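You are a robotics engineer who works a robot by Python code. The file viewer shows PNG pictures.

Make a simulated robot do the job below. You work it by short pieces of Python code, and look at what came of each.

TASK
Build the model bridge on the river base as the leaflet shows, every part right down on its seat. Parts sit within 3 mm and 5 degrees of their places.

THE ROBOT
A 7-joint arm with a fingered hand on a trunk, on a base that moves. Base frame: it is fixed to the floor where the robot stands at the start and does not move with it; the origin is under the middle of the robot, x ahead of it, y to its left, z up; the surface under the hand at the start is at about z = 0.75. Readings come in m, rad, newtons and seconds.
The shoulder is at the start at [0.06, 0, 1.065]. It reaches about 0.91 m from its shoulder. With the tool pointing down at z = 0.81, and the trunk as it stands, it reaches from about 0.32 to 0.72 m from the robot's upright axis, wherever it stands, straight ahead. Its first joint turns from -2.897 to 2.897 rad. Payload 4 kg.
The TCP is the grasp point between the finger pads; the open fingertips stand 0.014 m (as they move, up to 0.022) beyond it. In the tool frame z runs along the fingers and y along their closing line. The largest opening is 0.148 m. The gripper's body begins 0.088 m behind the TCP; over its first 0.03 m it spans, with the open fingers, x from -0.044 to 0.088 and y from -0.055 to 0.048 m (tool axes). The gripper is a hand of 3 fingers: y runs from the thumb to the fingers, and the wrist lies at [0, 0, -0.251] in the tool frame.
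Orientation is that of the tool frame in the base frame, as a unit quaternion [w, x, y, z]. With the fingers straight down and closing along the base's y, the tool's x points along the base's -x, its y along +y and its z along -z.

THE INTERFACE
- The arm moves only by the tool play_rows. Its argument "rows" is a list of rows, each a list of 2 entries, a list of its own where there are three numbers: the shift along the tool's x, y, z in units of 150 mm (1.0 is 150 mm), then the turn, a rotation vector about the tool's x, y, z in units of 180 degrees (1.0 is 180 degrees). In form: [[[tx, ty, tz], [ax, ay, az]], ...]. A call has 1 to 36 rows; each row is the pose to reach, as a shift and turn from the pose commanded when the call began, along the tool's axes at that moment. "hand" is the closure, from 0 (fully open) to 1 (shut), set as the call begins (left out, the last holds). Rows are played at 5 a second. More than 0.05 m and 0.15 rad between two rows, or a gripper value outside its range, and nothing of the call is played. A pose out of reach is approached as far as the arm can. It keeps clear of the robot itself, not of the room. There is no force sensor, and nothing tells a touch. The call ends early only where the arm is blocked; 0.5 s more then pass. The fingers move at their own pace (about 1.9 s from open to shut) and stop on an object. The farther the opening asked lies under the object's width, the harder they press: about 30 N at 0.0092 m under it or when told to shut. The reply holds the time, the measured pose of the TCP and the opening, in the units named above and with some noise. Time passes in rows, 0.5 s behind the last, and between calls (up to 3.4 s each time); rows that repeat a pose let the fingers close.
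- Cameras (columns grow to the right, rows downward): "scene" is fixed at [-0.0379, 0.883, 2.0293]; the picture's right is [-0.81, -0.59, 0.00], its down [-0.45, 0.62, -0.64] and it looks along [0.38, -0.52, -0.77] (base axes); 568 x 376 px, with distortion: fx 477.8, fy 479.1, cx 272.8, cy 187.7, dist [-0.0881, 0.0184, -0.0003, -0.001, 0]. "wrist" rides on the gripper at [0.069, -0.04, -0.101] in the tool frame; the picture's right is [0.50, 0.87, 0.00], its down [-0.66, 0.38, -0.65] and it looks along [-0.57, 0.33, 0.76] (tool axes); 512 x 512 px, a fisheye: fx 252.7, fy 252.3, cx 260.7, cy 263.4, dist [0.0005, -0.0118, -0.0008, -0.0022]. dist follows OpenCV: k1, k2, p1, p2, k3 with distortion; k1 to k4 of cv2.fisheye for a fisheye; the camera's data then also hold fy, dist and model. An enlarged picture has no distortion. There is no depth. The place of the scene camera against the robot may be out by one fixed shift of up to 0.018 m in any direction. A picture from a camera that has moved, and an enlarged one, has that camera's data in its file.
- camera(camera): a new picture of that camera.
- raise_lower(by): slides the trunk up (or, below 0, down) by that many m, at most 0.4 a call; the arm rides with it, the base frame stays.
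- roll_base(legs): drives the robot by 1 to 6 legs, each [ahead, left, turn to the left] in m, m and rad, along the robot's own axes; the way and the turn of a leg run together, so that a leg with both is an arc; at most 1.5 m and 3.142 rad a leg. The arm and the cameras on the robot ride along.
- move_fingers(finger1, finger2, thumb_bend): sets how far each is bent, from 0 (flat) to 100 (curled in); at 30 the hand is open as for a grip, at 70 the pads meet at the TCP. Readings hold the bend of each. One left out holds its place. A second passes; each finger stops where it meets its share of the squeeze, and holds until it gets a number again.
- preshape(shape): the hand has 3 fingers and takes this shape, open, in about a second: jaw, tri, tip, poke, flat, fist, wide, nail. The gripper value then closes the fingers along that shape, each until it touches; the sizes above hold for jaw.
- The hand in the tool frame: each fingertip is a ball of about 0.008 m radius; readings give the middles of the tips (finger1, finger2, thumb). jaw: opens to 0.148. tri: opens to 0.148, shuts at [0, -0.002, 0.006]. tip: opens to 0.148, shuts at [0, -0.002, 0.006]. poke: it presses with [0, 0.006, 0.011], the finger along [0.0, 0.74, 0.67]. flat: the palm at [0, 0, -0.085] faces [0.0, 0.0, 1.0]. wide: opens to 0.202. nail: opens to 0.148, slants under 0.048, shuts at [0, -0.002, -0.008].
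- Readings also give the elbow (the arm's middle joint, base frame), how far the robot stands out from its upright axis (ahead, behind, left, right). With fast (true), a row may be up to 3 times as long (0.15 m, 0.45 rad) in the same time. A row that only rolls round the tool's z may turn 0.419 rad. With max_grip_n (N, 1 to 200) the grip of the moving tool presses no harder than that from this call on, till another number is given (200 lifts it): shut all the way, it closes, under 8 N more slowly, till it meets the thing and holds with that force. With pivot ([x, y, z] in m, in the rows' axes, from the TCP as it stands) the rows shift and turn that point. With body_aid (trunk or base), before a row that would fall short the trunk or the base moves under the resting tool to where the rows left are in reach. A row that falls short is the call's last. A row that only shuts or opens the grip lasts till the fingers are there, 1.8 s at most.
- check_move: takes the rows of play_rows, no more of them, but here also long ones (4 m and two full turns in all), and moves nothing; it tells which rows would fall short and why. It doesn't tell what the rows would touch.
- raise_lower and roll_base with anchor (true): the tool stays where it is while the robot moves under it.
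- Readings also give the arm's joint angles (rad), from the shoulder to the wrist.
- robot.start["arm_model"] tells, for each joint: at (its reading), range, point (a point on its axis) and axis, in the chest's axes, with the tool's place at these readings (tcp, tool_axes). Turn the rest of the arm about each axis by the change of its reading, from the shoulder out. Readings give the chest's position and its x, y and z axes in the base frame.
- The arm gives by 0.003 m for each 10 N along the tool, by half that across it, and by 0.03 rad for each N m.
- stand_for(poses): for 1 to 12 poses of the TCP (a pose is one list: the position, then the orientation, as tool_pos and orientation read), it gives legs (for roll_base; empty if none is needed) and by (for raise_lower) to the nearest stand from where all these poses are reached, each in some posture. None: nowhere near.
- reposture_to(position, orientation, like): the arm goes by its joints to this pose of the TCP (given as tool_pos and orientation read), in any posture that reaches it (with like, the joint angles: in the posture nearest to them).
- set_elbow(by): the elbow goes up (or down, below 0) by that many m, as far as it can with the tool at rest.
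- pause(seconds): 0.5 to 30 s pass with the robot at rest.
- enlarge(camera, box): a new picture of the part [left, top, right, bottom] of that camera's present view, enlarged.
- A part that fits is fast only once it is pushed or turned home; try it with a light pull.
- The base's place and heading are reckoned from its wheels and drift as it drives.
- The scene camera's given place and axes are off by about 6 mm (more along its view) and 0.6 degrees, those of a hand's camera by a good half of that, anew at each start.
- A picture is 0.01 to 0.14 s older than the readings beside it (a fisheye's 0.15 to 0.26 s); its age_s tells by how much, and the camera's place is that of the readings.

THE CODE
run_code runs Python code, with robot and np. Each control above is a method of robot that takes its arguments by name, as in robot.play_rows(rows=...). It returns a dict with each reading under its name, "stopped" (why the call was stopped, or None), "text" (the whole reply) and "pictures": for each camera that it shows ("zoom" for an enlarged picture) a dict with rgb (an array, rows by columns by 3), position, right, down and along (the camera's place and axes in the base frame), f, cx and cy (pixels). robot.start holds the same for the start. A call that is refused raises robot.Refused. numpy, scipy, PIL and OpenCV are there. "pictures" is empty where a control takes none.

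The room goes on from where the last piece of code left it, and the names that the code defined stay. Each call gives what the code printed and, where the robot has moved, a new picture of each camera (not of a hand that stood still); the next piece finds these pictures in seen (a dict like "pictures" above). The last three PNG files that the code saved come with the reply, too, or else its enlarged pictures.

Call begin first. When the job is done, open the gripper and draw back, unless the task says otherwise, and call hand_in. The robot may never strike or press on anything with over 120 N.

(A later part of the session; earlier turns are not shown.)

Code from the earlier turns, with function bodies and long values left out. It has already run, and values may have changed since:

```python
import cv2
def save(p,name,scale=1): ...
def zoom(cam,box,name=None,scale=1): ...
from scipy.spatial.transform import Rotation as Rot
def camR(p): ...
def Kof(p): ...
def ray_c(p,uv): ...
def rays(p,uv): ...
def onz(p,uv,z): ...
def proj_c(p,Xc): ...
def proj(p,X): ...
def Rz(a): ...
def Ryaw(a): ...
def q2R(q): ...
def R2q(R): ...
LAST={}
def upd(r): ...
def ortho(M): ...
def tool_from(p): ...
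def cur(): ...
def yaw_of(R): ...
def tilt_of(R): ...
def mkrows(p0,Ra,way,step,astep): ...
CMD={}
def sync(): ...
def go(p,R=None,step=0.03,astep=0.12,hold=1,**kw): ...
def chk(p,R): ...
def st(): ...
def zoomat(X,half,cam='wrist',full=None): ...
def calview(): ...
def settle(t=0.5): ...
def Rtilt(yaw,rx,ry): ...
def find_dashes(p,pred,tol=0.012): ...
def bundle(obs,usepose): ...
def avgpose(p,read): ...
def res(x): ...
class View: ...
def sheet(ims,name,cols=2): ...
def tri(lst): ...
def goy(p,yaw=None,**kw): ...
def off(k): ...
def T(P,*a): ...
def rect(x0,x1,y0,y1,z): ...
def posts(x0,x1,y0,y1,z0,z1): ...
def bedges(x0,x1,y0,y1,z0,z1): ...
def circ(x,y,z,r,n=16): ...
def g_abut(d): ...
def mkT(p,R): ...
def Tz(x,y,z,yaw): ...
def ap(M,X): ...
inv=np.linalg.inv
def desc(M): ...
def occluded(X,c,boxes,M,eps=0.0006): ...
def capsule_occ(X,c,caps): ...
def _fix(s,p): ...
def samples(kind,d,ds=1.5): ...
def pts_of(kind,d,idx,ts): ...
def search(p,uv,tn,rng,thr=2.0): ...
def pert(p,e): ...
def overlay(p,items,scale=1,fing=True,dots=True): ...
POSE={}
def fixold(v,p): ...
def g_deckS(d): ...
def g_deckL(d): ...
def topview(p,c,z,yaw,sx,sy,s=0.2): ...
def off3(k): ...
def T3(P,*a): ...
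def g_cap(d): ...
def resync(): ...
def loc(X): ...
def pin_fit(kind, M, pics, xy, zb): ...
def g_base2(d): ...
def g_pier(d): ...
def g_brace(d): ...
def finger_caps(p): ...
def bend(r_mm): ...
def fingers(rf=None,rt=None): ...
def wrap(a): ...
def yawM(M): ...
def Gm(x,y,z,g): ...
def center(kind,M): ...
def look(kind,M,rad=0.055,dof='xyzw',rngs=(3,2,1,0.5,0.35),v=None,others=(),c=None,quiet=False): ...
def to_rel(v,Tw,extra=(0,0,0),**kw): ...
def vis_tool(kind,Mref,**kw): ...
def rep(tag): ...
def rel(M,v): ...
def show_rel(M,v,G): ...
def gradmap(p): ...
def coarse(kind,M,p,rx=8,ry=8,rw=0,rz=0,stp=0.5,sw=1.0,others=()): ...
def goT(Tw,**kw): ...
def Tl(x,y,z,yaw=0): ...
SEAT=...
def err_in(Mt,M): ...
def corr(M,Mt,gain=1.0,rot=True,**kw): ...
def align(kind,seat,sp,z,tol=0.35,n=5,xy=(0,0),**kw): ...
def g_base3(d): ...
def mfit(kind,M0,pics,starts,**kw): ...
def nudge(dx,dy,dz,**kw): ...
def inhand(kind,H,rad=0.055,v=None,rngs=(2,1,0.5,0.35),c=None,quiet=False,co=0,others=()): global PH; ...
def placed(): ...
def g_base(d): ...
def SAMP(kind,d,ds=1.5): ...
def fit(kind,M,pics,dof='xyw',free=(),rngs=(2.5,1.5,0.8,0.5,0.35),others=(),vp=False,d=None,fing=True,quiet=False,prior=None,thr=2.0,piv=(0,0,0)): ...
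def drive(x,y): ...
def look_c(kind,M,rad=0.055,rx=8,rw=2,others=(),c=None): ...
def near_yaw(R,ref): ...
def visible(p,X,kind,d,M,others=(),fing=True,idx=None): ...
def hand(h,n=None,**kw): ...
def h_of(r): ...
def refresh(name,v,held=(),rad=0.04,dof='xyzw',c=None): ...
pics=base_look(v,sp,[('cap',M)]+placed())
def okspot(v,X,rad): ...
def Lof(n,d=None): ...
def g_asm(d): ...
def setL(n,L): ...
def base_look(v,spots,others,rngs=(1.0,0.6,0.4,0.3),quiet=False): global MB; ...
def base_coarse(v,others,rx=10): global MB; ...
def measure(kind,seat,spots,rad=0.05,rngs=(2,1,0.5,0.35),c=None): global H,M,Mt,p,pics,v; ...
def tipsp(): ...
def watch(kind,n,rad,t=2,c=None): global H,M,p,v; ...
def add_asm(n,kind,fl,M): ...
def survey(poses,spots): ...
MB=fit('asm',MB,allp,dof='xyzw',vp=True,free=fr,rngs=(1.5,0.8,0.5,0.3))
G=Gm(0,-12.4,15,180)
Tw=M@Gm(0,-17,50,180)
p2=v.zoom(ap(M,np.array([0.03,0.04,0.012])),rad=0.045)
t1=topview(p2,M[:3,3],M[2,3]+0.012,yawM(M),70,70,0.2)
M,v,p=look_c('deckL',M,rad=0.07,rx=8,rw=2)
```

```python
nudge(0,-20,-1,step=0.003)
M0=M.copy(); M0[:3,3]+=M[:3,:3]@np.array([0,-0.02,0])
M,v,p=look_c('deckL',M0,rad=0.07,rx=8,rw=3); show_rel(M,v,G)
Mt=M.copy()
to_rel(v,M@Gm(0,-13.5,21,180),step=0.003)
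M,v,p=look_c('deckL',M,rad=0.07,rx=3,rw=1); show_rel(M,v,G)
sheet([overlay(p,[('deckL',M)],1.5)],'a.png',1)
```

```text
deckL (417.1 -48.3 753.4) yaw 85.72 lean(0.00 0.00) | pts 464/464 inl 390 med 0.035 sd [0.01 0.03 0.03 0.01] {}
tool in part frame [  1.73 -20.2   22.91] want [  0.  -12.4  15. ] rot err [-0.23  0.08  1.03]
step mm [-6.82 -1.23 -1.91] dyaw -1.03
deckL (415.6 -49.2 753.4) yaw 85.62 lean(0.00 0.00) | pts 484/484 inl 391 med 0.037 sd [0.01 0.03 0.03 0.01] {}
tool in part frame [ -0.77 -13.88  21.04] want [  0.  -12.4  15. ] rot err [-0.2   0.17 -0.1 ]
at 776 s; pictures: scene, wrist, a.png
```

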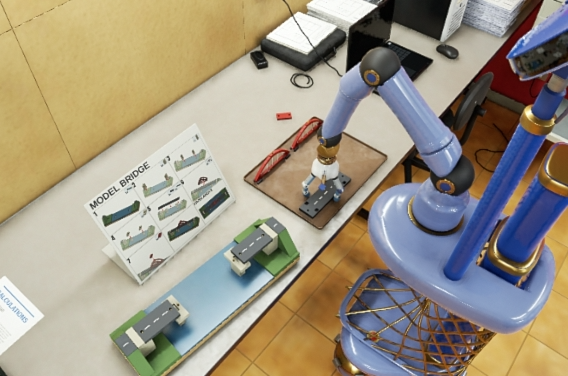

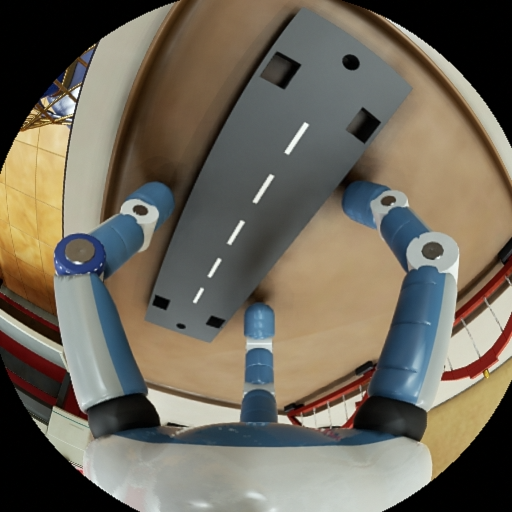

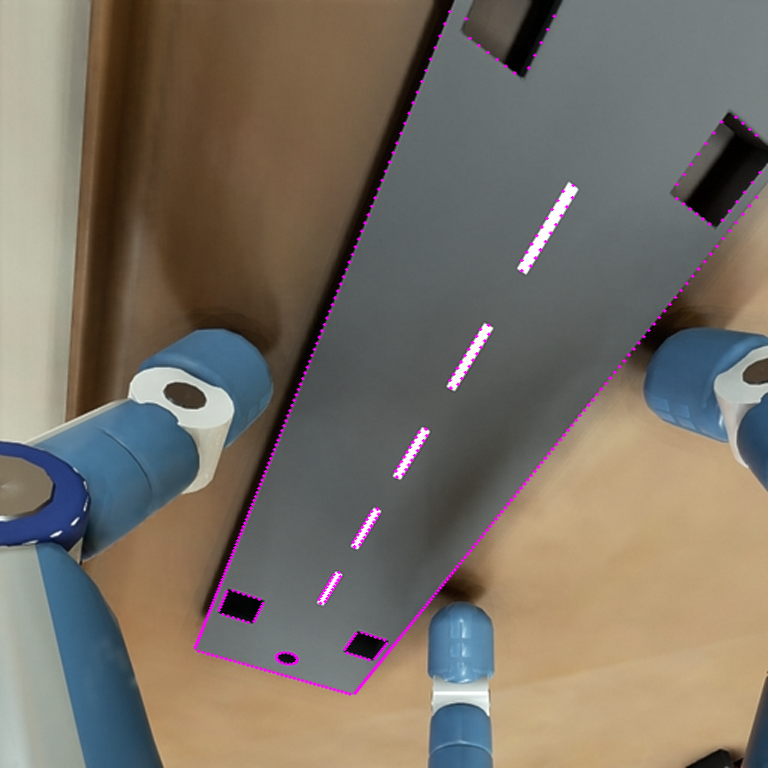

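```python
POSE['deckL']=M.copy()
to_rel(v,M@Gm(0,-12.4,15.2,180),step=0.003)
M,v,p=look('deckL',M,rad=0.07,rngs=(1.5,1,0.5,0.35)); show_rel(M,v,G)
hand(h_of(48),max_grip_n=10)
H=inv(mkT(v.p,v.R))@M
watch('deckL',1,0.07,t=0.5)
hand(h_of(45.3),max_grip_n=10)
watch('deckL',3,0.07,t=1.5)
sheet([overlay(p,[('deckL',M)],1.5)],'a.png',1)
```

```text
step mm [-1.42  0.88 -5.84] dyaw 0.10
deckL (416.0 -49.4 753.8) yaw 85.65 lean(0.00 0.00) | pts 475/475 inl 390 med 0.040 sd [0.01 0.03 0.02 0.01] {}
tool in part frame [  0.18 -11.93  15.38] want [  0.  -12.4  15. ] rot err [-0.21  0.1  -0.11]
tips [[37.4, 22.9, 4.6], [-37.8, 23.1, 7.1], [-0.4, -47.8, 5.6]] w 0.0762
z 753.8 tool in part [  0.28 -12.77  15.34] [-0.43  0.18  0.04] [[38.1, -35.6, 9.9], [-37.5, -36.0, 8.5], [-0.2, 35.0, 9.4]] 371 439
tips [[36.5, 22.8, 6.1], [-35.9, 22.4, 5.2], [-0.4, -47.8, 5.6]] w 0.0748
z 753.7 tool in part [  0.18 -12.96  15.28] [-0.43  0.18  0.08] [[35.5, -35.0, 11.0], [-35.7, -35.4, 10.4], [-0.3, 34.8, 9.3]] 361 437
z 753.9 tool in part [  0.12 -13.13  15.37] [-0.44  0.21 -0.04] [[35.4, -35.3, 11.1], [-35.8, -35.5, 10.5], [-0.3, 34.6, 9.4]] 367 436
z 753.8 tool in part [  0.17 -13.18  15.44] [-0.48  0.23 -0.  ] [[37.2, -35.1, 8.9], [-35.7, -35.6, 10.6], [-0.3, 34.6, 9.4]] 365 438
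at 789 s; pictures: scene, wrist, a.png
```

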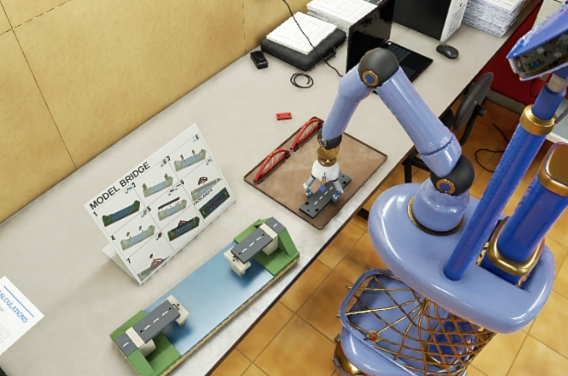

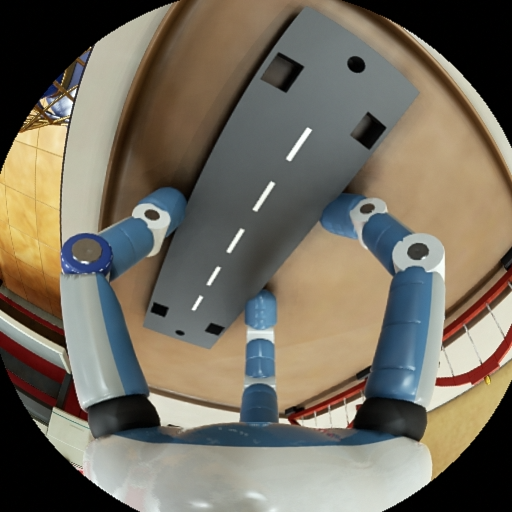

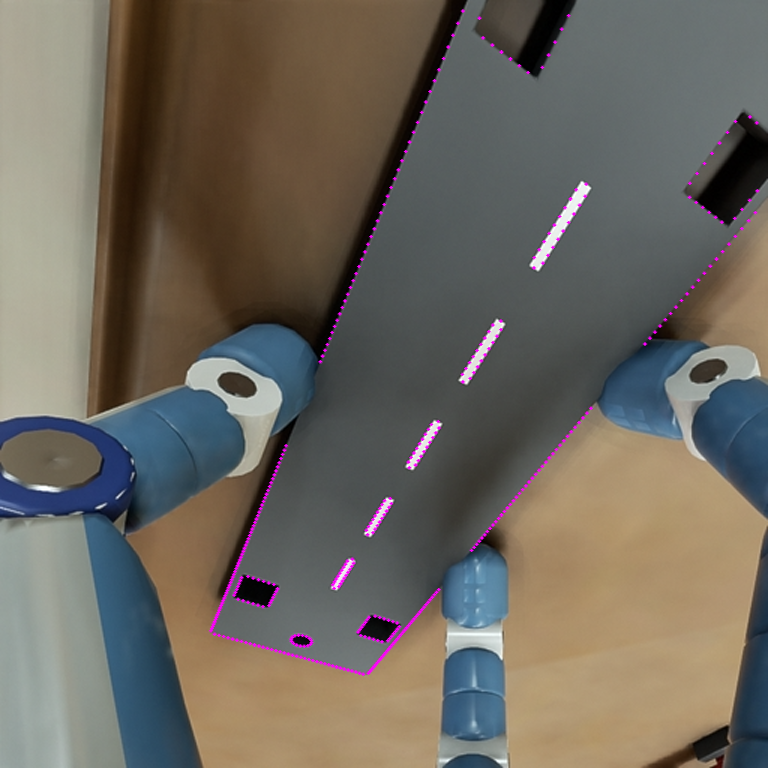

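```python
Mt=M.copy()
nudge(0,0,12,step=0.003)
watch('deckL',3,0.07,t=1.5); st()
sheet([overlay(p,[('deckL',M)],1.5)],'a.png',1)
```

```text
z 764.7 tool in part [  0.26 -13.43  15.38] [-0.17  0.51  0.07] [[36.5, -35.0, 10.6], [-35.7, -35.9, 10.6], [-0.2, 34.4, 9.6]] 372 437
z 764.8 tool in part [  0.16 -13.41  15.41] [-0.53  0.34  0.1 ] [[36.5, -35.0, 10.9], [-35.7, -35.9, 10.6], [-0.4, 34.3, 9.4]] 366 437
z 764.8 tool in part [  0.17 -13.41  15.41] [-0.53  0.35  0.1 ] [[36.5, -35.0, 10.9], [-35.7, -35.9, 10.6], [-0.3, 34.3, 9.4]] 368 437
tool [ 0.4288 -0.0496  0.7803] yaw -94.38 tilt 0.31 err mm [-0.09  0.21  0.64] rot [-0.18 -0.25  0.05] read [0.4298, -0.0514, 0.78] q [-0.073, 0.698, -0.068, 2.168, 0.152, 0.278, -0.047] w 0.0748 [52.0, 52.0, 48.0]
at 796 s; pictures: scene, wrist, a.png
```

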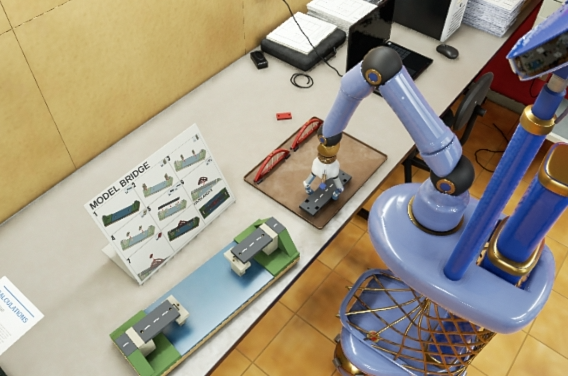

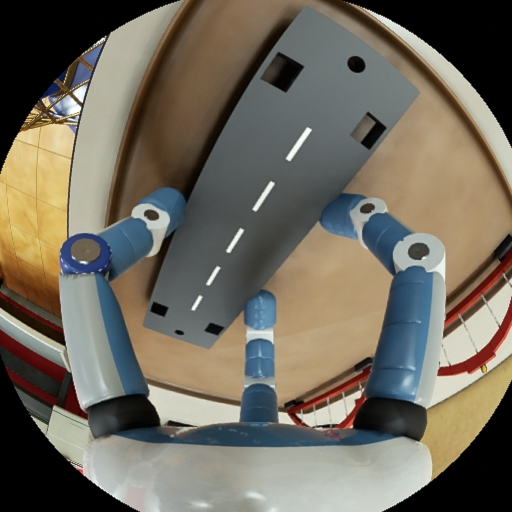

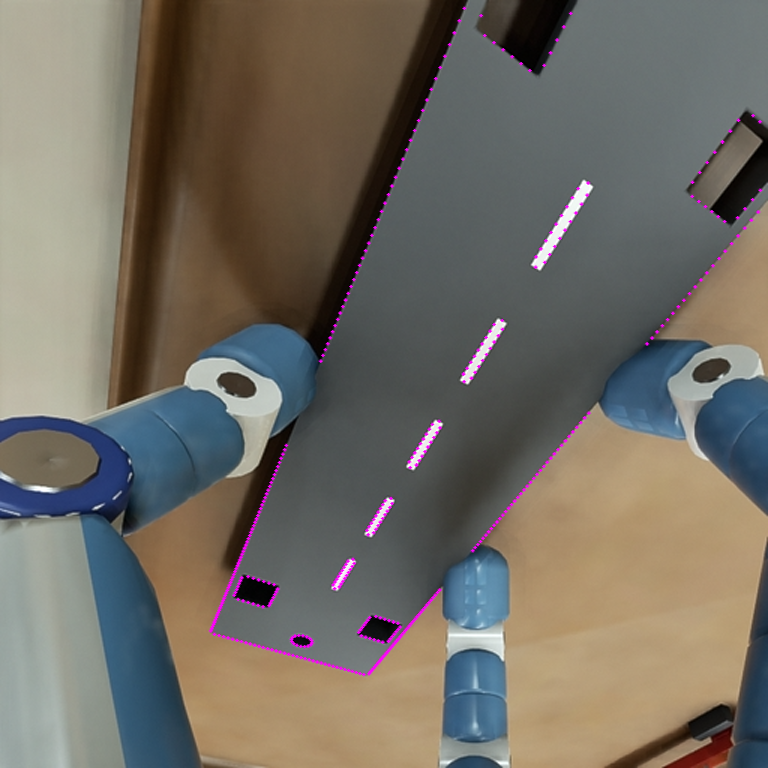

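```python
goy((CMD['p'][0],CMD['p'][1],0.94),step=0.015)
watch('deckL',1,0.07,t=0.5)
drive(0.02,0.34)
watch('deckL',1,0.07,t=0.5)
Mt=MB@SEAT['deckL']
Tw=Mt@Tl(0,0,55,0)@inv(H)
print(Tw[:3,3],yaw_of(Tw[:3,:3]))
goy((Tw[0,3],Tw[1,3],0.925),yaw_of(Tw[:3,:3]),step=0.015); goy(CMD['p']); st()
settle(); H,M,v,p=inhand('deckL',H,rad=0.07)
base_coarse(v,[('deckL',M)],rx=14)
sheet([overlay(v.full,[('asm',MB),('deckL',M)],2.5)],'a.png',1)
```

```text
z 925.5 tool in part [  0.1  -13.35  15.68] [-0.74  0.29  0.15] [[36.4, -34.9, 11.3], [-35.8, -35.9, 11.0], [-0.4, 34.4, 9.5]] 364 437
robot [0.0181, 0.3282, 0.005] tool [0.4447 0.3393 0.9408] -94.34284602623298
z 925.2 tool in part [  0.1  -13.36  15.67] [-0.64  0.26  0.15] [[36.4, -34.9, 11.2], [-35.8, -35.9, 10.9], [-0.5, 34.4, 9.5]] 359 437
[0.4917 0.4675 0.9197] -99.03217391412169
tool [0.4908 0.4662 0.925 ] yaw -98.79 tilt 0.22 err mm [-0.97 -1.33 -0.03] rot [-0.16 -0.15  0.24] read [0.4918, 0.4661, 0.9259] q [-0.393, 0.464, -0.101, 1.906, 0.061, 0.771, 0.414] w 0.0747 [52.0, 52.0, 49.0]
deckL (478.0 467.9 909.3) yaw 81.30 lean(0.18 0.16) | pts 435/437 inl 356 med 0.035 sd [0.02 0.03 0.04 0.03 0.08 0.01] {}
  moved in hand mm [-0.23 -0.08 -0.61] deg [-0.37  0.3   0.24]
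asm (473.6 470.2 752.6) yaw 80.79 lean(0.00 0.00) | pts 588/629 inl 380 med 0.091 sd [0.04 0.09 0.09 0.02] {}
at 808 s; pictures: scene, wrist, a.png
```

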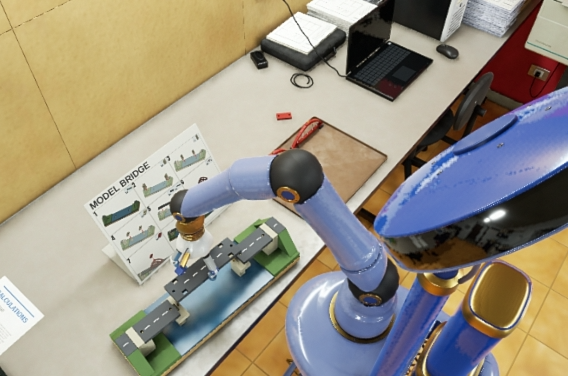

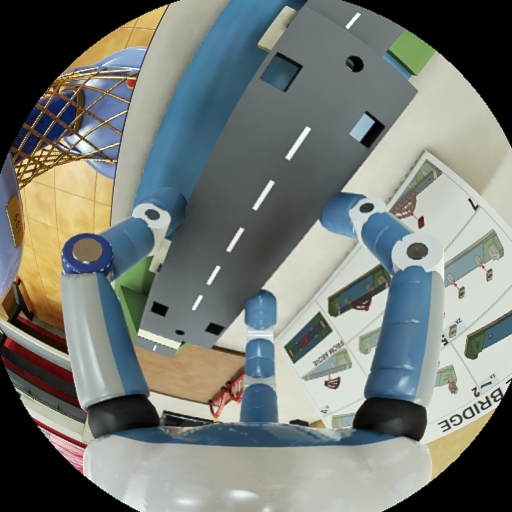

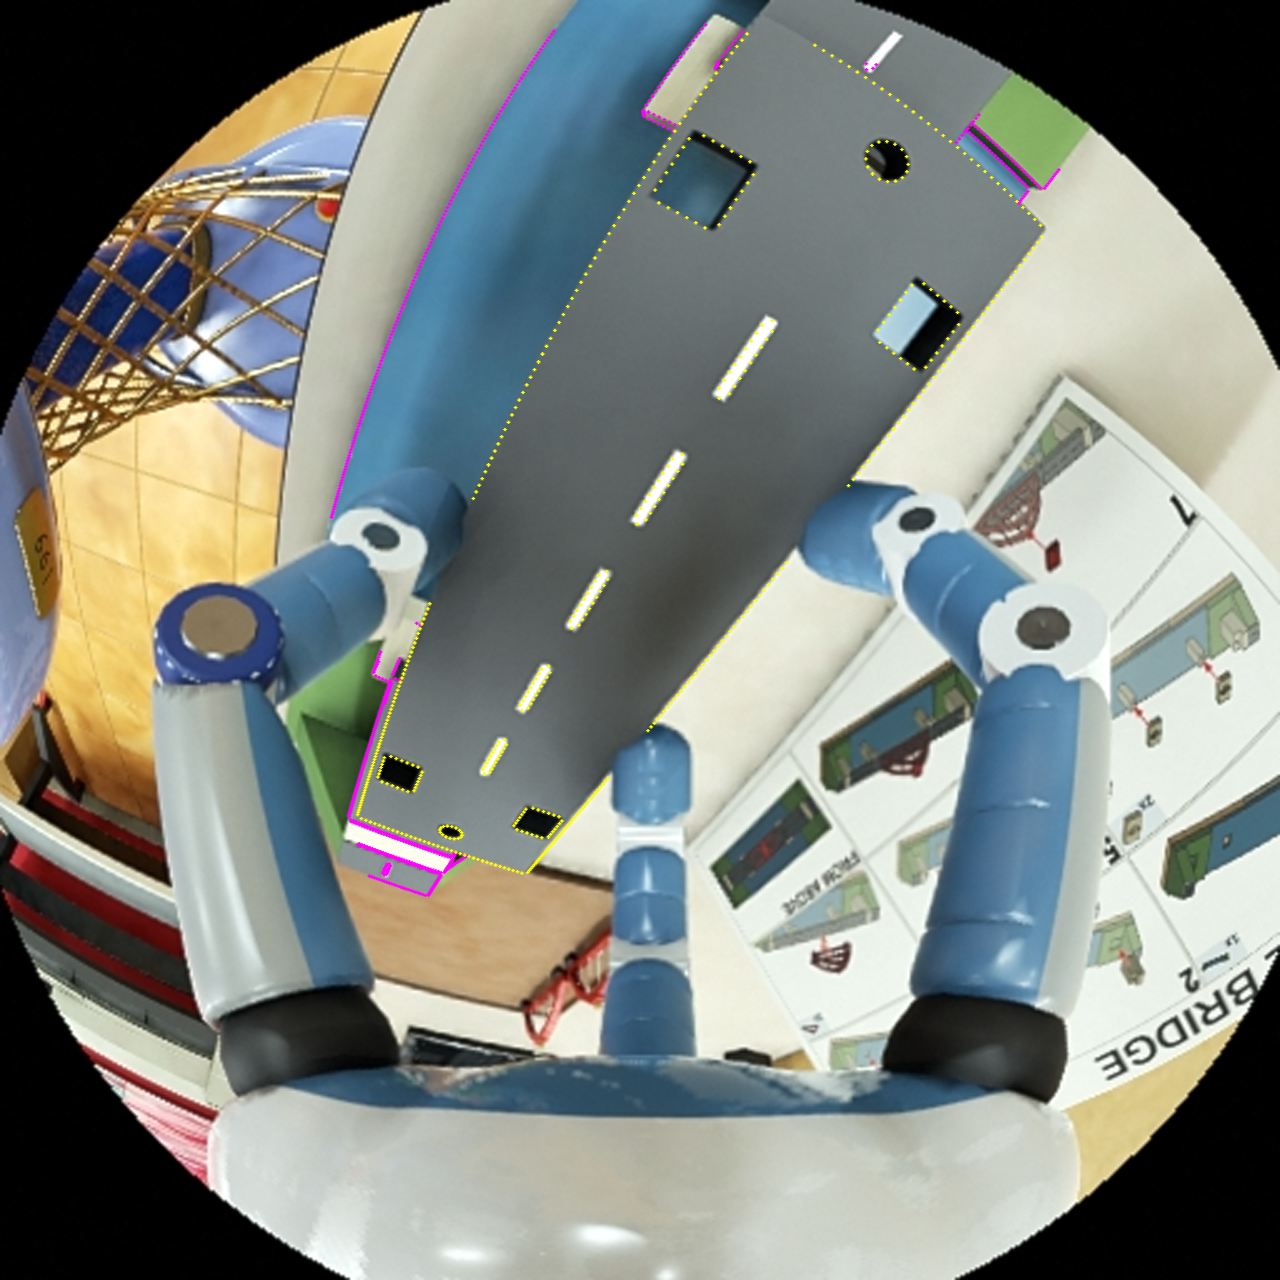

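```python
spotsL=[(108,25,96,28),(135,-5,108,28),(-125,30,100,35),(-215,0,108,45)]
cL=[(80,0,12,36),(0,0,12,45),(-80,0,12,40)]
e,r=measure('deckL','deckL',spotsL,c=cL)
corr(M,Mt@Tl(0,0,28,0),step=0.008); goT(mkT(CMD['p'],CMD['R']))
e,r=measure('deckL','deckL',spotsL,c=cL)
sheet([overlay(q,[('asm',MB),('deckL',M)],1.0) for q in pics+PH[:1]+PH[2:]],'a.png',3)
```

```text
err mm [-1.4  -4.16 59.77] deg [-0.02  0.23  0.3 ] | slip [ 0.2  -0.05  0.11] [-0.04  0.06  0.05] | fits (644, 777) (658, 1341) | base [473.8 470.  753.1] 80.90 | lag [-0.5 -1.4  0.4]
err mm [ 0.93 -0.57 29.13] deg [ 1.29 -0.38 -0.38] | slip [-0.13 -0.61  0.19] [ 0.89 -0.24 -0.18] | fits (661, 784) (748, 1908) | base [474.  470.3 752.9] 80.88 | lag [-0.  -0.1  1.1]
at 812 s; pictures: scene, wrist, a.png
```

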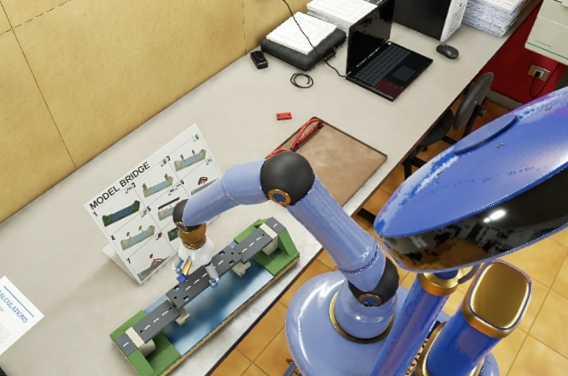

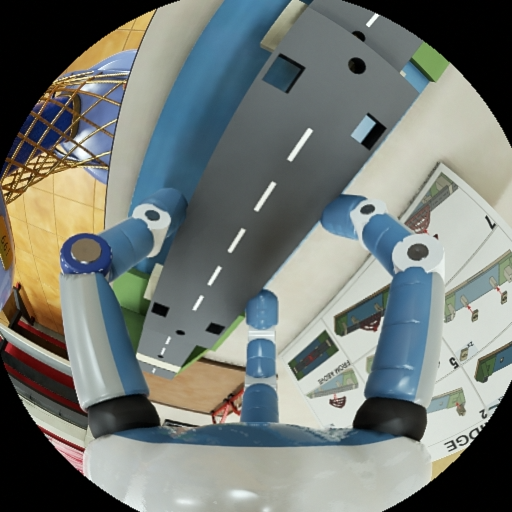

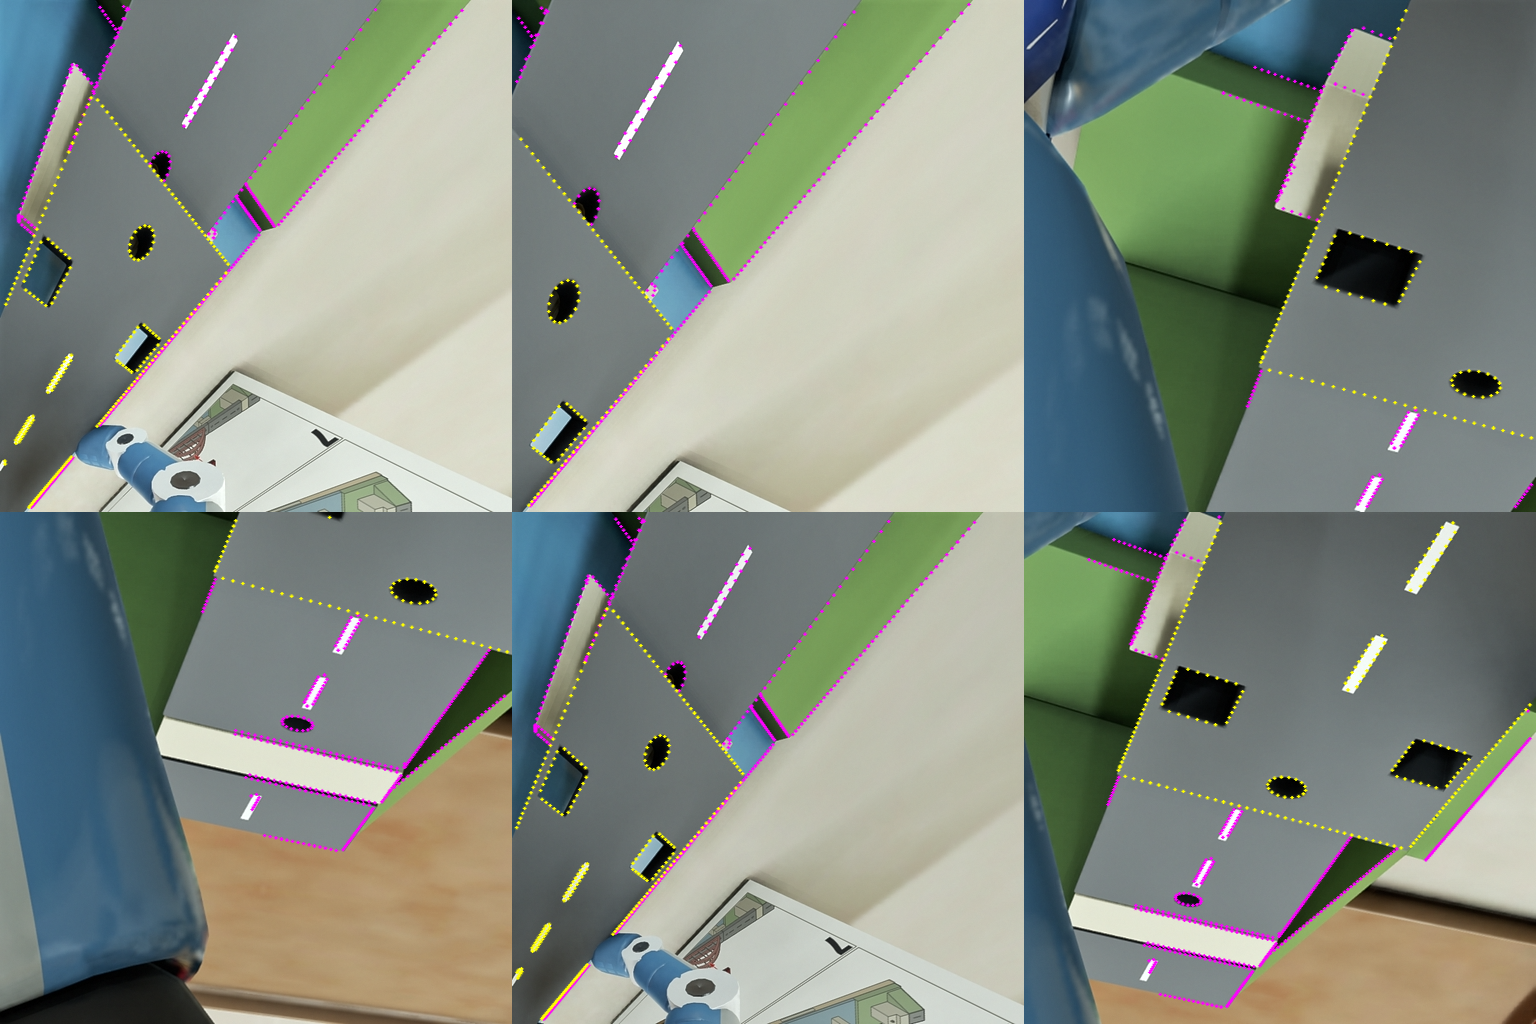

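```python
watch('deckL',2,0.07,t=1.5,c=cL)
e,r=measure('deckL','deckL',spotsL,c=cL); print(LAST['fingertips'])
```

```text
z 877.9 tool in part [  0.18 -12.4   16.66] [-1.1   0.08  0.05] [[36.6, -35.2, 10.6], [-36.2, -35.2, 11.4], [-0.3, 35.3, 10.1]] 634 784
z 877.9 tool in part [  0.16 -12.3   16.79] [-1.3  -0.06  0.13] [[36.6, -35.1, 10.9], [-36.2, -35.2, 11.5], [-0.3, 35.4, 10.1]] 648 777
err mm [ 0.94 -0.82 28.54] deg [ 1.44 -0.14 -0.43] | slip [ 0.01 -0.01  0.01] [-0.07  0.04  0.02] | fits (628, 775) (720, 1936) | base [474.  470.3 752.8] 80.87 | lag [-0.  -0.1  1.1]
[[0.0364, 0.0227, 0.0064], [-0.0364, 0.0227, 0.0058], [-0.0004, -0.0478, 0.0056]]
at 816 s; pictures: scene, wrist, 1950_zoom.png, 1951_zoom.png, 1952_zoom.png
```

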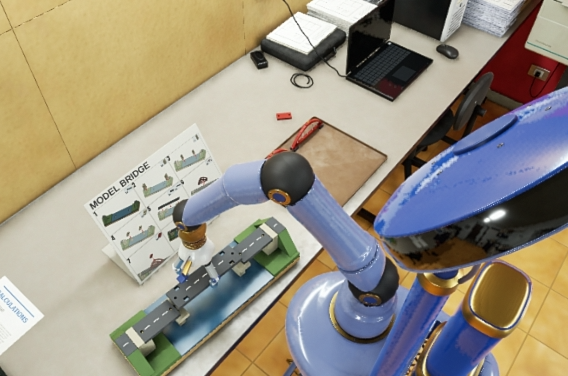

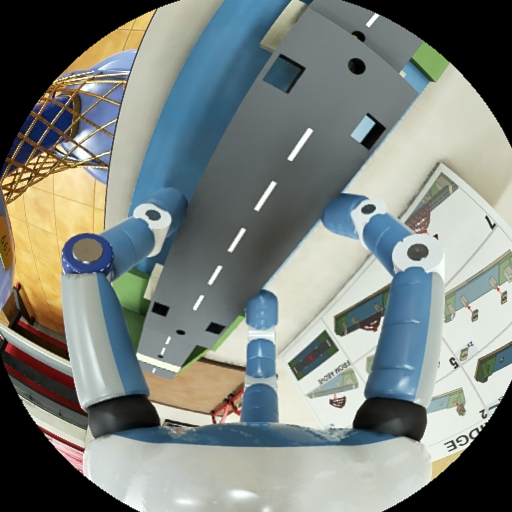

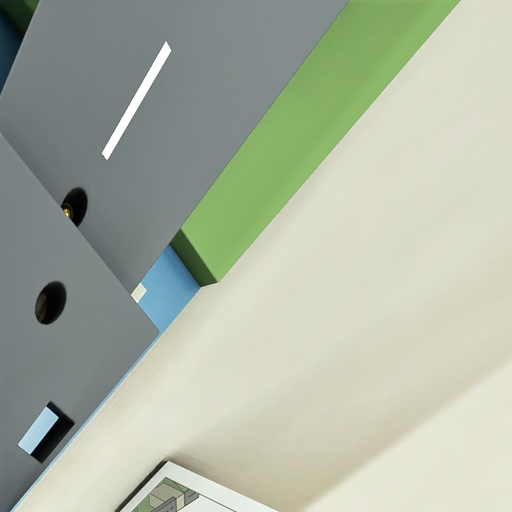

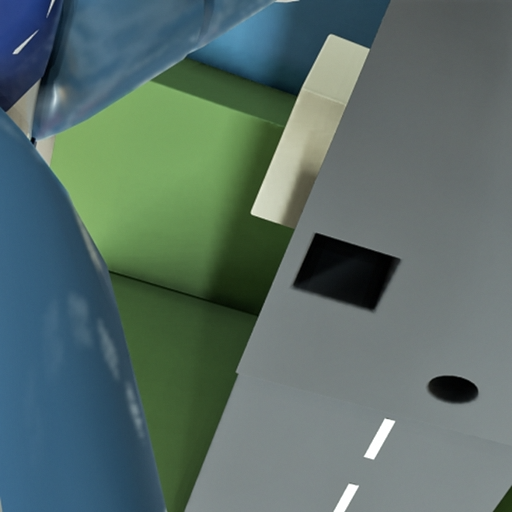

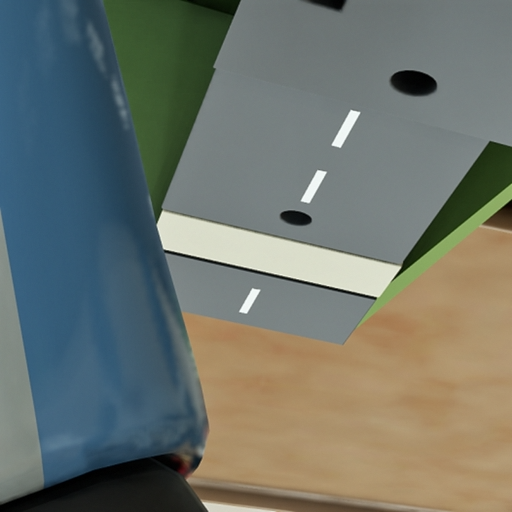

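```python
corr(M,Mt@Tl(0,0,16,0),gain=1.0,step=0.004)
e,r=measure('deckL','deckL',spotsL,c=cL); print(tipsp())
```

```text
err mm [-1.83  0.34 15.63] deg [ 0.15 -0.13  0.25] | slip [ 0.01  0.03 -0.  ] [ 0.16  0.06 -0.01] | fits (641, 778) (806, 1915) | base [474.  470.5 752.7] 80.73 | lag [-0.8 -1.5  0.5]
[[36.6, -35.1, 11.1], [-36.2, -35.2, 11.5], [-0.4, 35.4, 10.0]]
at 818 s; pictures: scene, wrist, 1961_zoom.png, 1962_zoom.png, 1963_zoom.png
```

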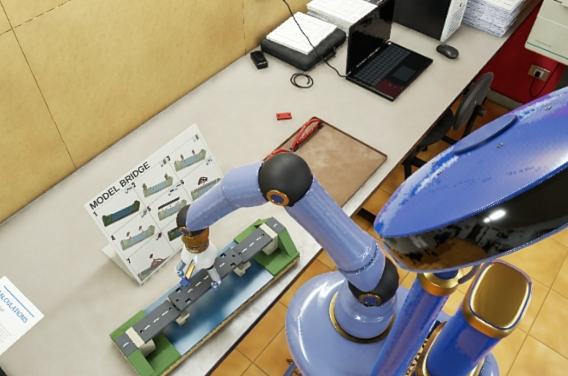

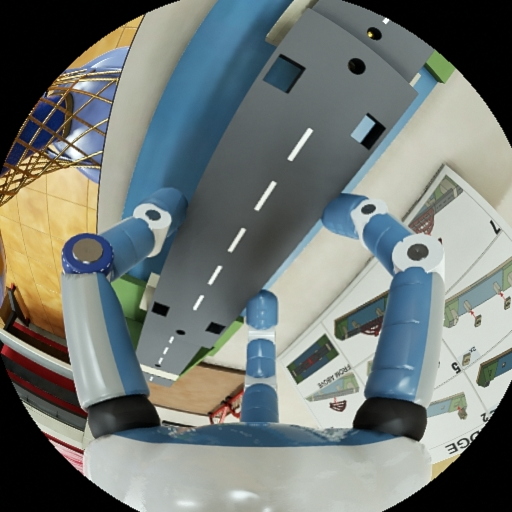

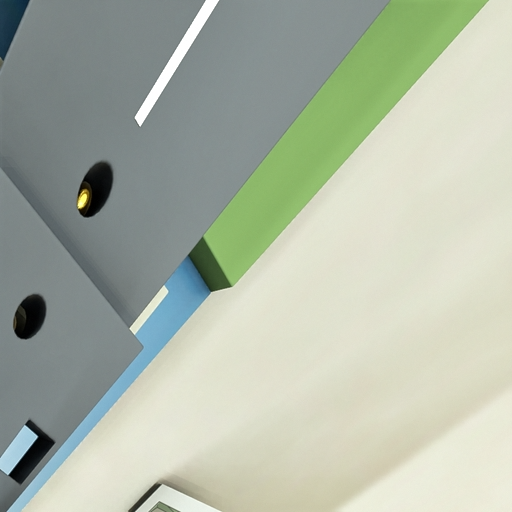

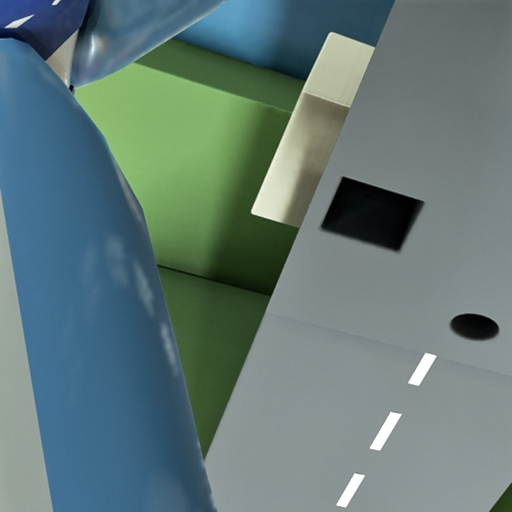

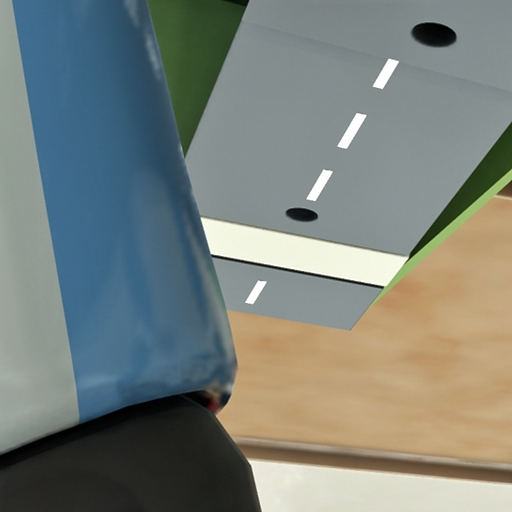

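```python
def trim(e,r,g=0.7,dz=0,gw=0.6,step=0.002):
    Rn=Rz(-r[2]*gw)@CMD['R']
    o=M[:3,3]; pn=o+Rz(-r[2]*gw)@(CMD['p']-o)+Mt[:3,:3]@np.array([-e[0]*g,-e[1]*g,dz])/1000
    return goT(mkT(pn,Rn),step=step)
trim(e,r,0.65,-1.2)
e,r=measure('deckL','deckL',spotsL,c=cL); print(tipsp())
if np.abs(e[:2]).max()>0.6 or abs(r[2])>0.25:
    trim(e,r,0.65,-0.7)
    e,r=measure('deckL','deckL',spotsL,c=cL); print(tipsp())
sheet([overlay(q,[('asm',MB),('deckL',M)],1.0) for q in pics],'a.png',2)
```

```text
err mm [ 0.23  0.65 14.63] deg [ 0.03 -0.1   0.07] | slip [ 0.01 -0.01 -0.02] [-0.03  0.01 -0.01] | fits (637, 778) (905, 1940) | base [473.7 470.2 752.9] 80.86 | lag [-1.4 -0.9  1.1]
[[36.6, -35.1, 11.1], [-36.2, -35.2, 11.5], [-0.4, 35.4, 10.1]]
err mm [ 0.33  0.29 12.99] deg [-0.01 -0.   -0.45] | slip [-0.01  0.01  0.01] [ 0.02 -0.01  0.01] | fits (646, 778) (910, 1887) | base [474.4 470.5 752.7] 80.91 | lag [-0.5 -0.9 -0.1]
[[36.6, -35.1, 11.1], [-36.2, -35.2, 11.5], [-0.4, 35.4, 10.1]]
at 820 s; pictures: scene, wrist, a.png
```

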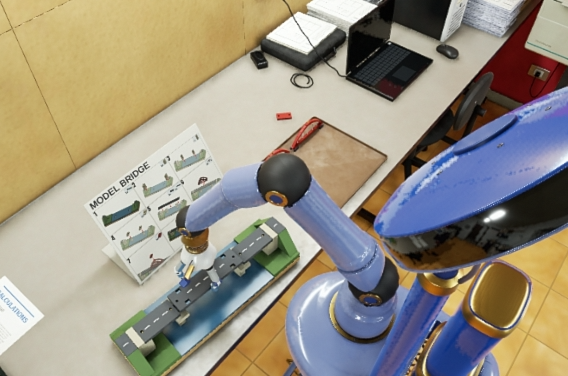

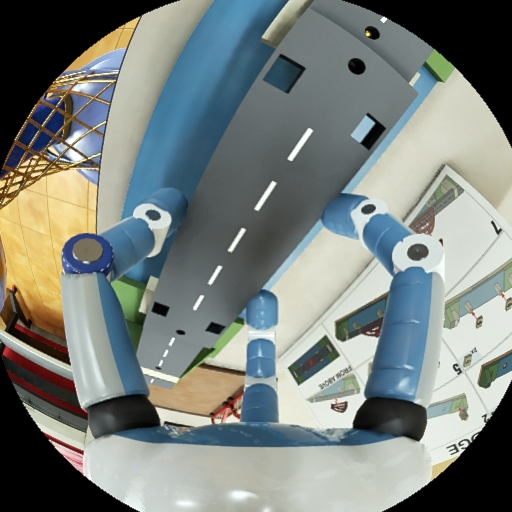

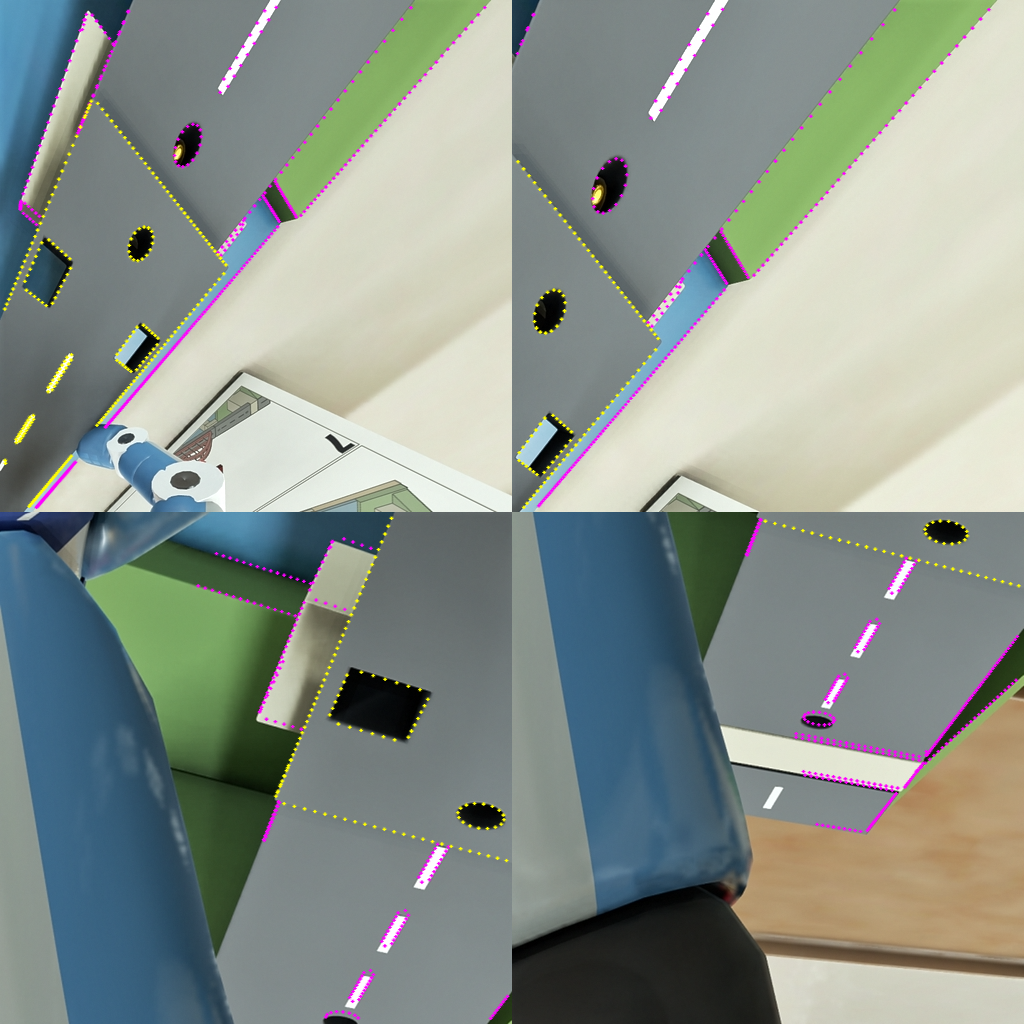

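```python
trim(e,r,0.6,-2.5)
e,r=measure('deckL','deckL',spotsL,c=cL); print(tipsp())
if np.abs(e[:2]).max()<1.2 and abs(r[2])<0.5:
    trim(e,r,0.5,-3.0,gw=0.5)
    e,r=measure('deckL','deckL',spotsL,c=cL); print(tipsp())
```

```text
err mm [-0.14 -0.19 11.  ] deg [ 0.01 -0.08  0.07] | slip [ 0.   -0.01 -0.01] [-0.01 -0.    0.  ] | fits (643, 776) (838, 1867) | base [474.  470.1 751.9] 80.93 | lag [-0.8 -1.3 -0.4]
[[36.6, -35.1, 11.1], [-36.2, -35.2, 11.5], [-0.4, 35.4, 10.1]]
err mm [ 0.12 -0.33  8.31] deg [-0.01 -0.08  0.06] | slip [ 0.01 -0.   -0.01] [-0.03  0.   -0.  ] | fits (649, 775) (814, 1817) | base [474.2 470.1 753.3] 80.88 | lag [-0.3 -1.2  1.3]
[[36.6, -35.1, 11.1], [-36.2, -35.2, 11.5], [-0.4, 35.4, 10.1]]
at 822 s; pictures: scene, wrist, 2003_zoom.png, 2004_zoom.png, 2005_zoom.png
```

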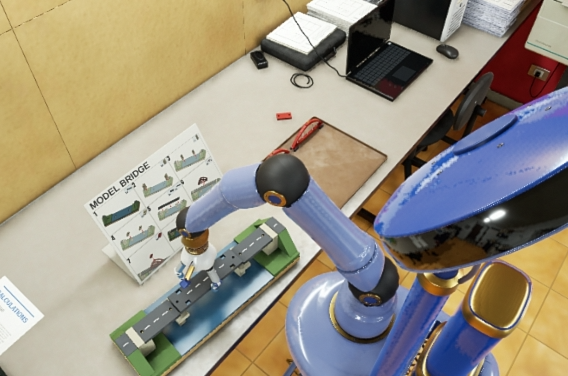

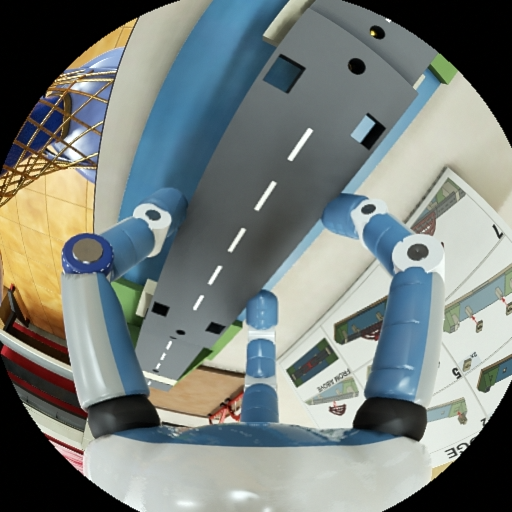

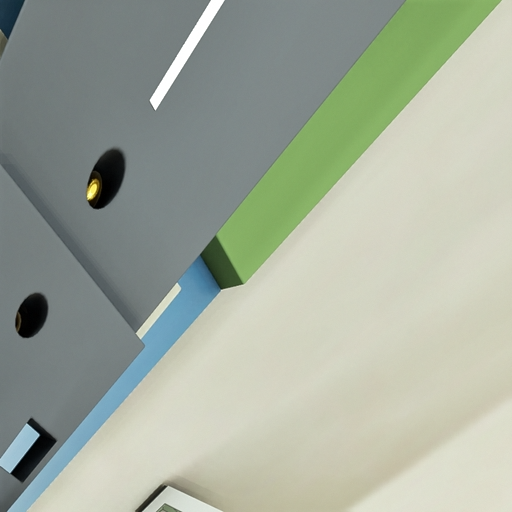

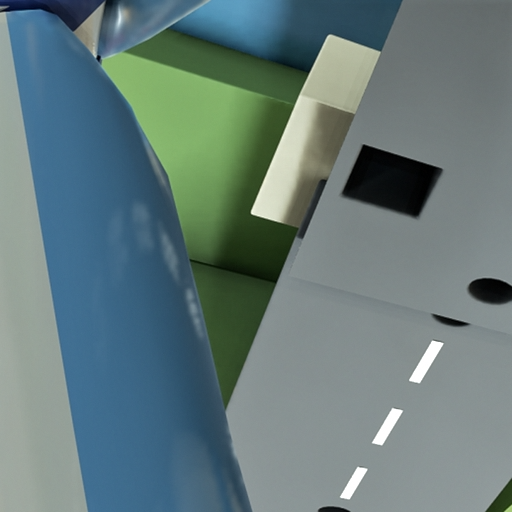

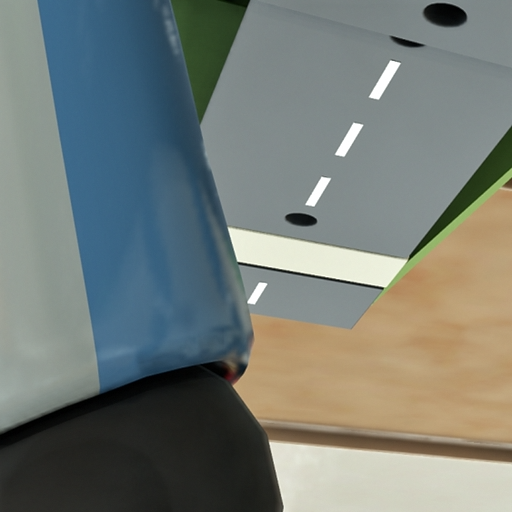

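```python
for k in range(4):
    H0=H.copy()
    dz=-min(3.0,e[2]+0.3)
    trim(e,r,0.4,dz,gw=0.3)
    e,r=measure('deckL','deckL',spotsL,c=cL); print(tipsp())
    D=inv(H0)@H
    if np.abs(D[:3,3]).max()>0.0007 or np.abs(np.degrees(Rot.from_matrix(D[:3,:3]).as_rotvec())).max()>0.5 or e[2]<0.3: break
sheet([q for q in pics],'a.png',2)
```

```text
err mm [0.93 0.11 5.54] deg [ 0.04 -0.04  0.07] | slip [0.03 0.01 0.02] [ 0.08  0.   -0.  ] | fits (624, 779) (821, 1789) | base [473.8 469.2 752.4] 80.87 | lag [-0.9 -1.2  0.6]
[[36.5, -35.1, 11.1], [-36.3, -35.2, 11.5], [-0.4, 35.4, 10.0]]
err mm [-0.07  0.02  2.77] deg [ 0.12 -0.01  0.04] | slip [-0.02  0.02  0.01] [ 0.09 -0.   -0.  ] | fits (633, 782) (917, 1879) | base [474.  471.1 752.3] 80.93 | lag [-0.7 -0.1  0.7]
[[36.6, -35.1, 11.1], [-36.2, -35.2, 11.5], [-0.4, 35.4, 10.0]]
err mm [ 0.69  0.26 -0.12] deg [ 0.21 -0.    0.01] | slip [-0.09 -0.1   0.05] [-0.    0.07 -0.03] | fits (781, 927) (871, 1890) | base [474.3 470.5 752. ] 80.99 | lag [-0.8  0.4  0.5]
[[36.6, -34.9, 11.1], [-36.2, -35.1, 11.4], [-0.3, 35.5, 9.9]]
at 826 s; pictures: scene, wrist, a.png
```

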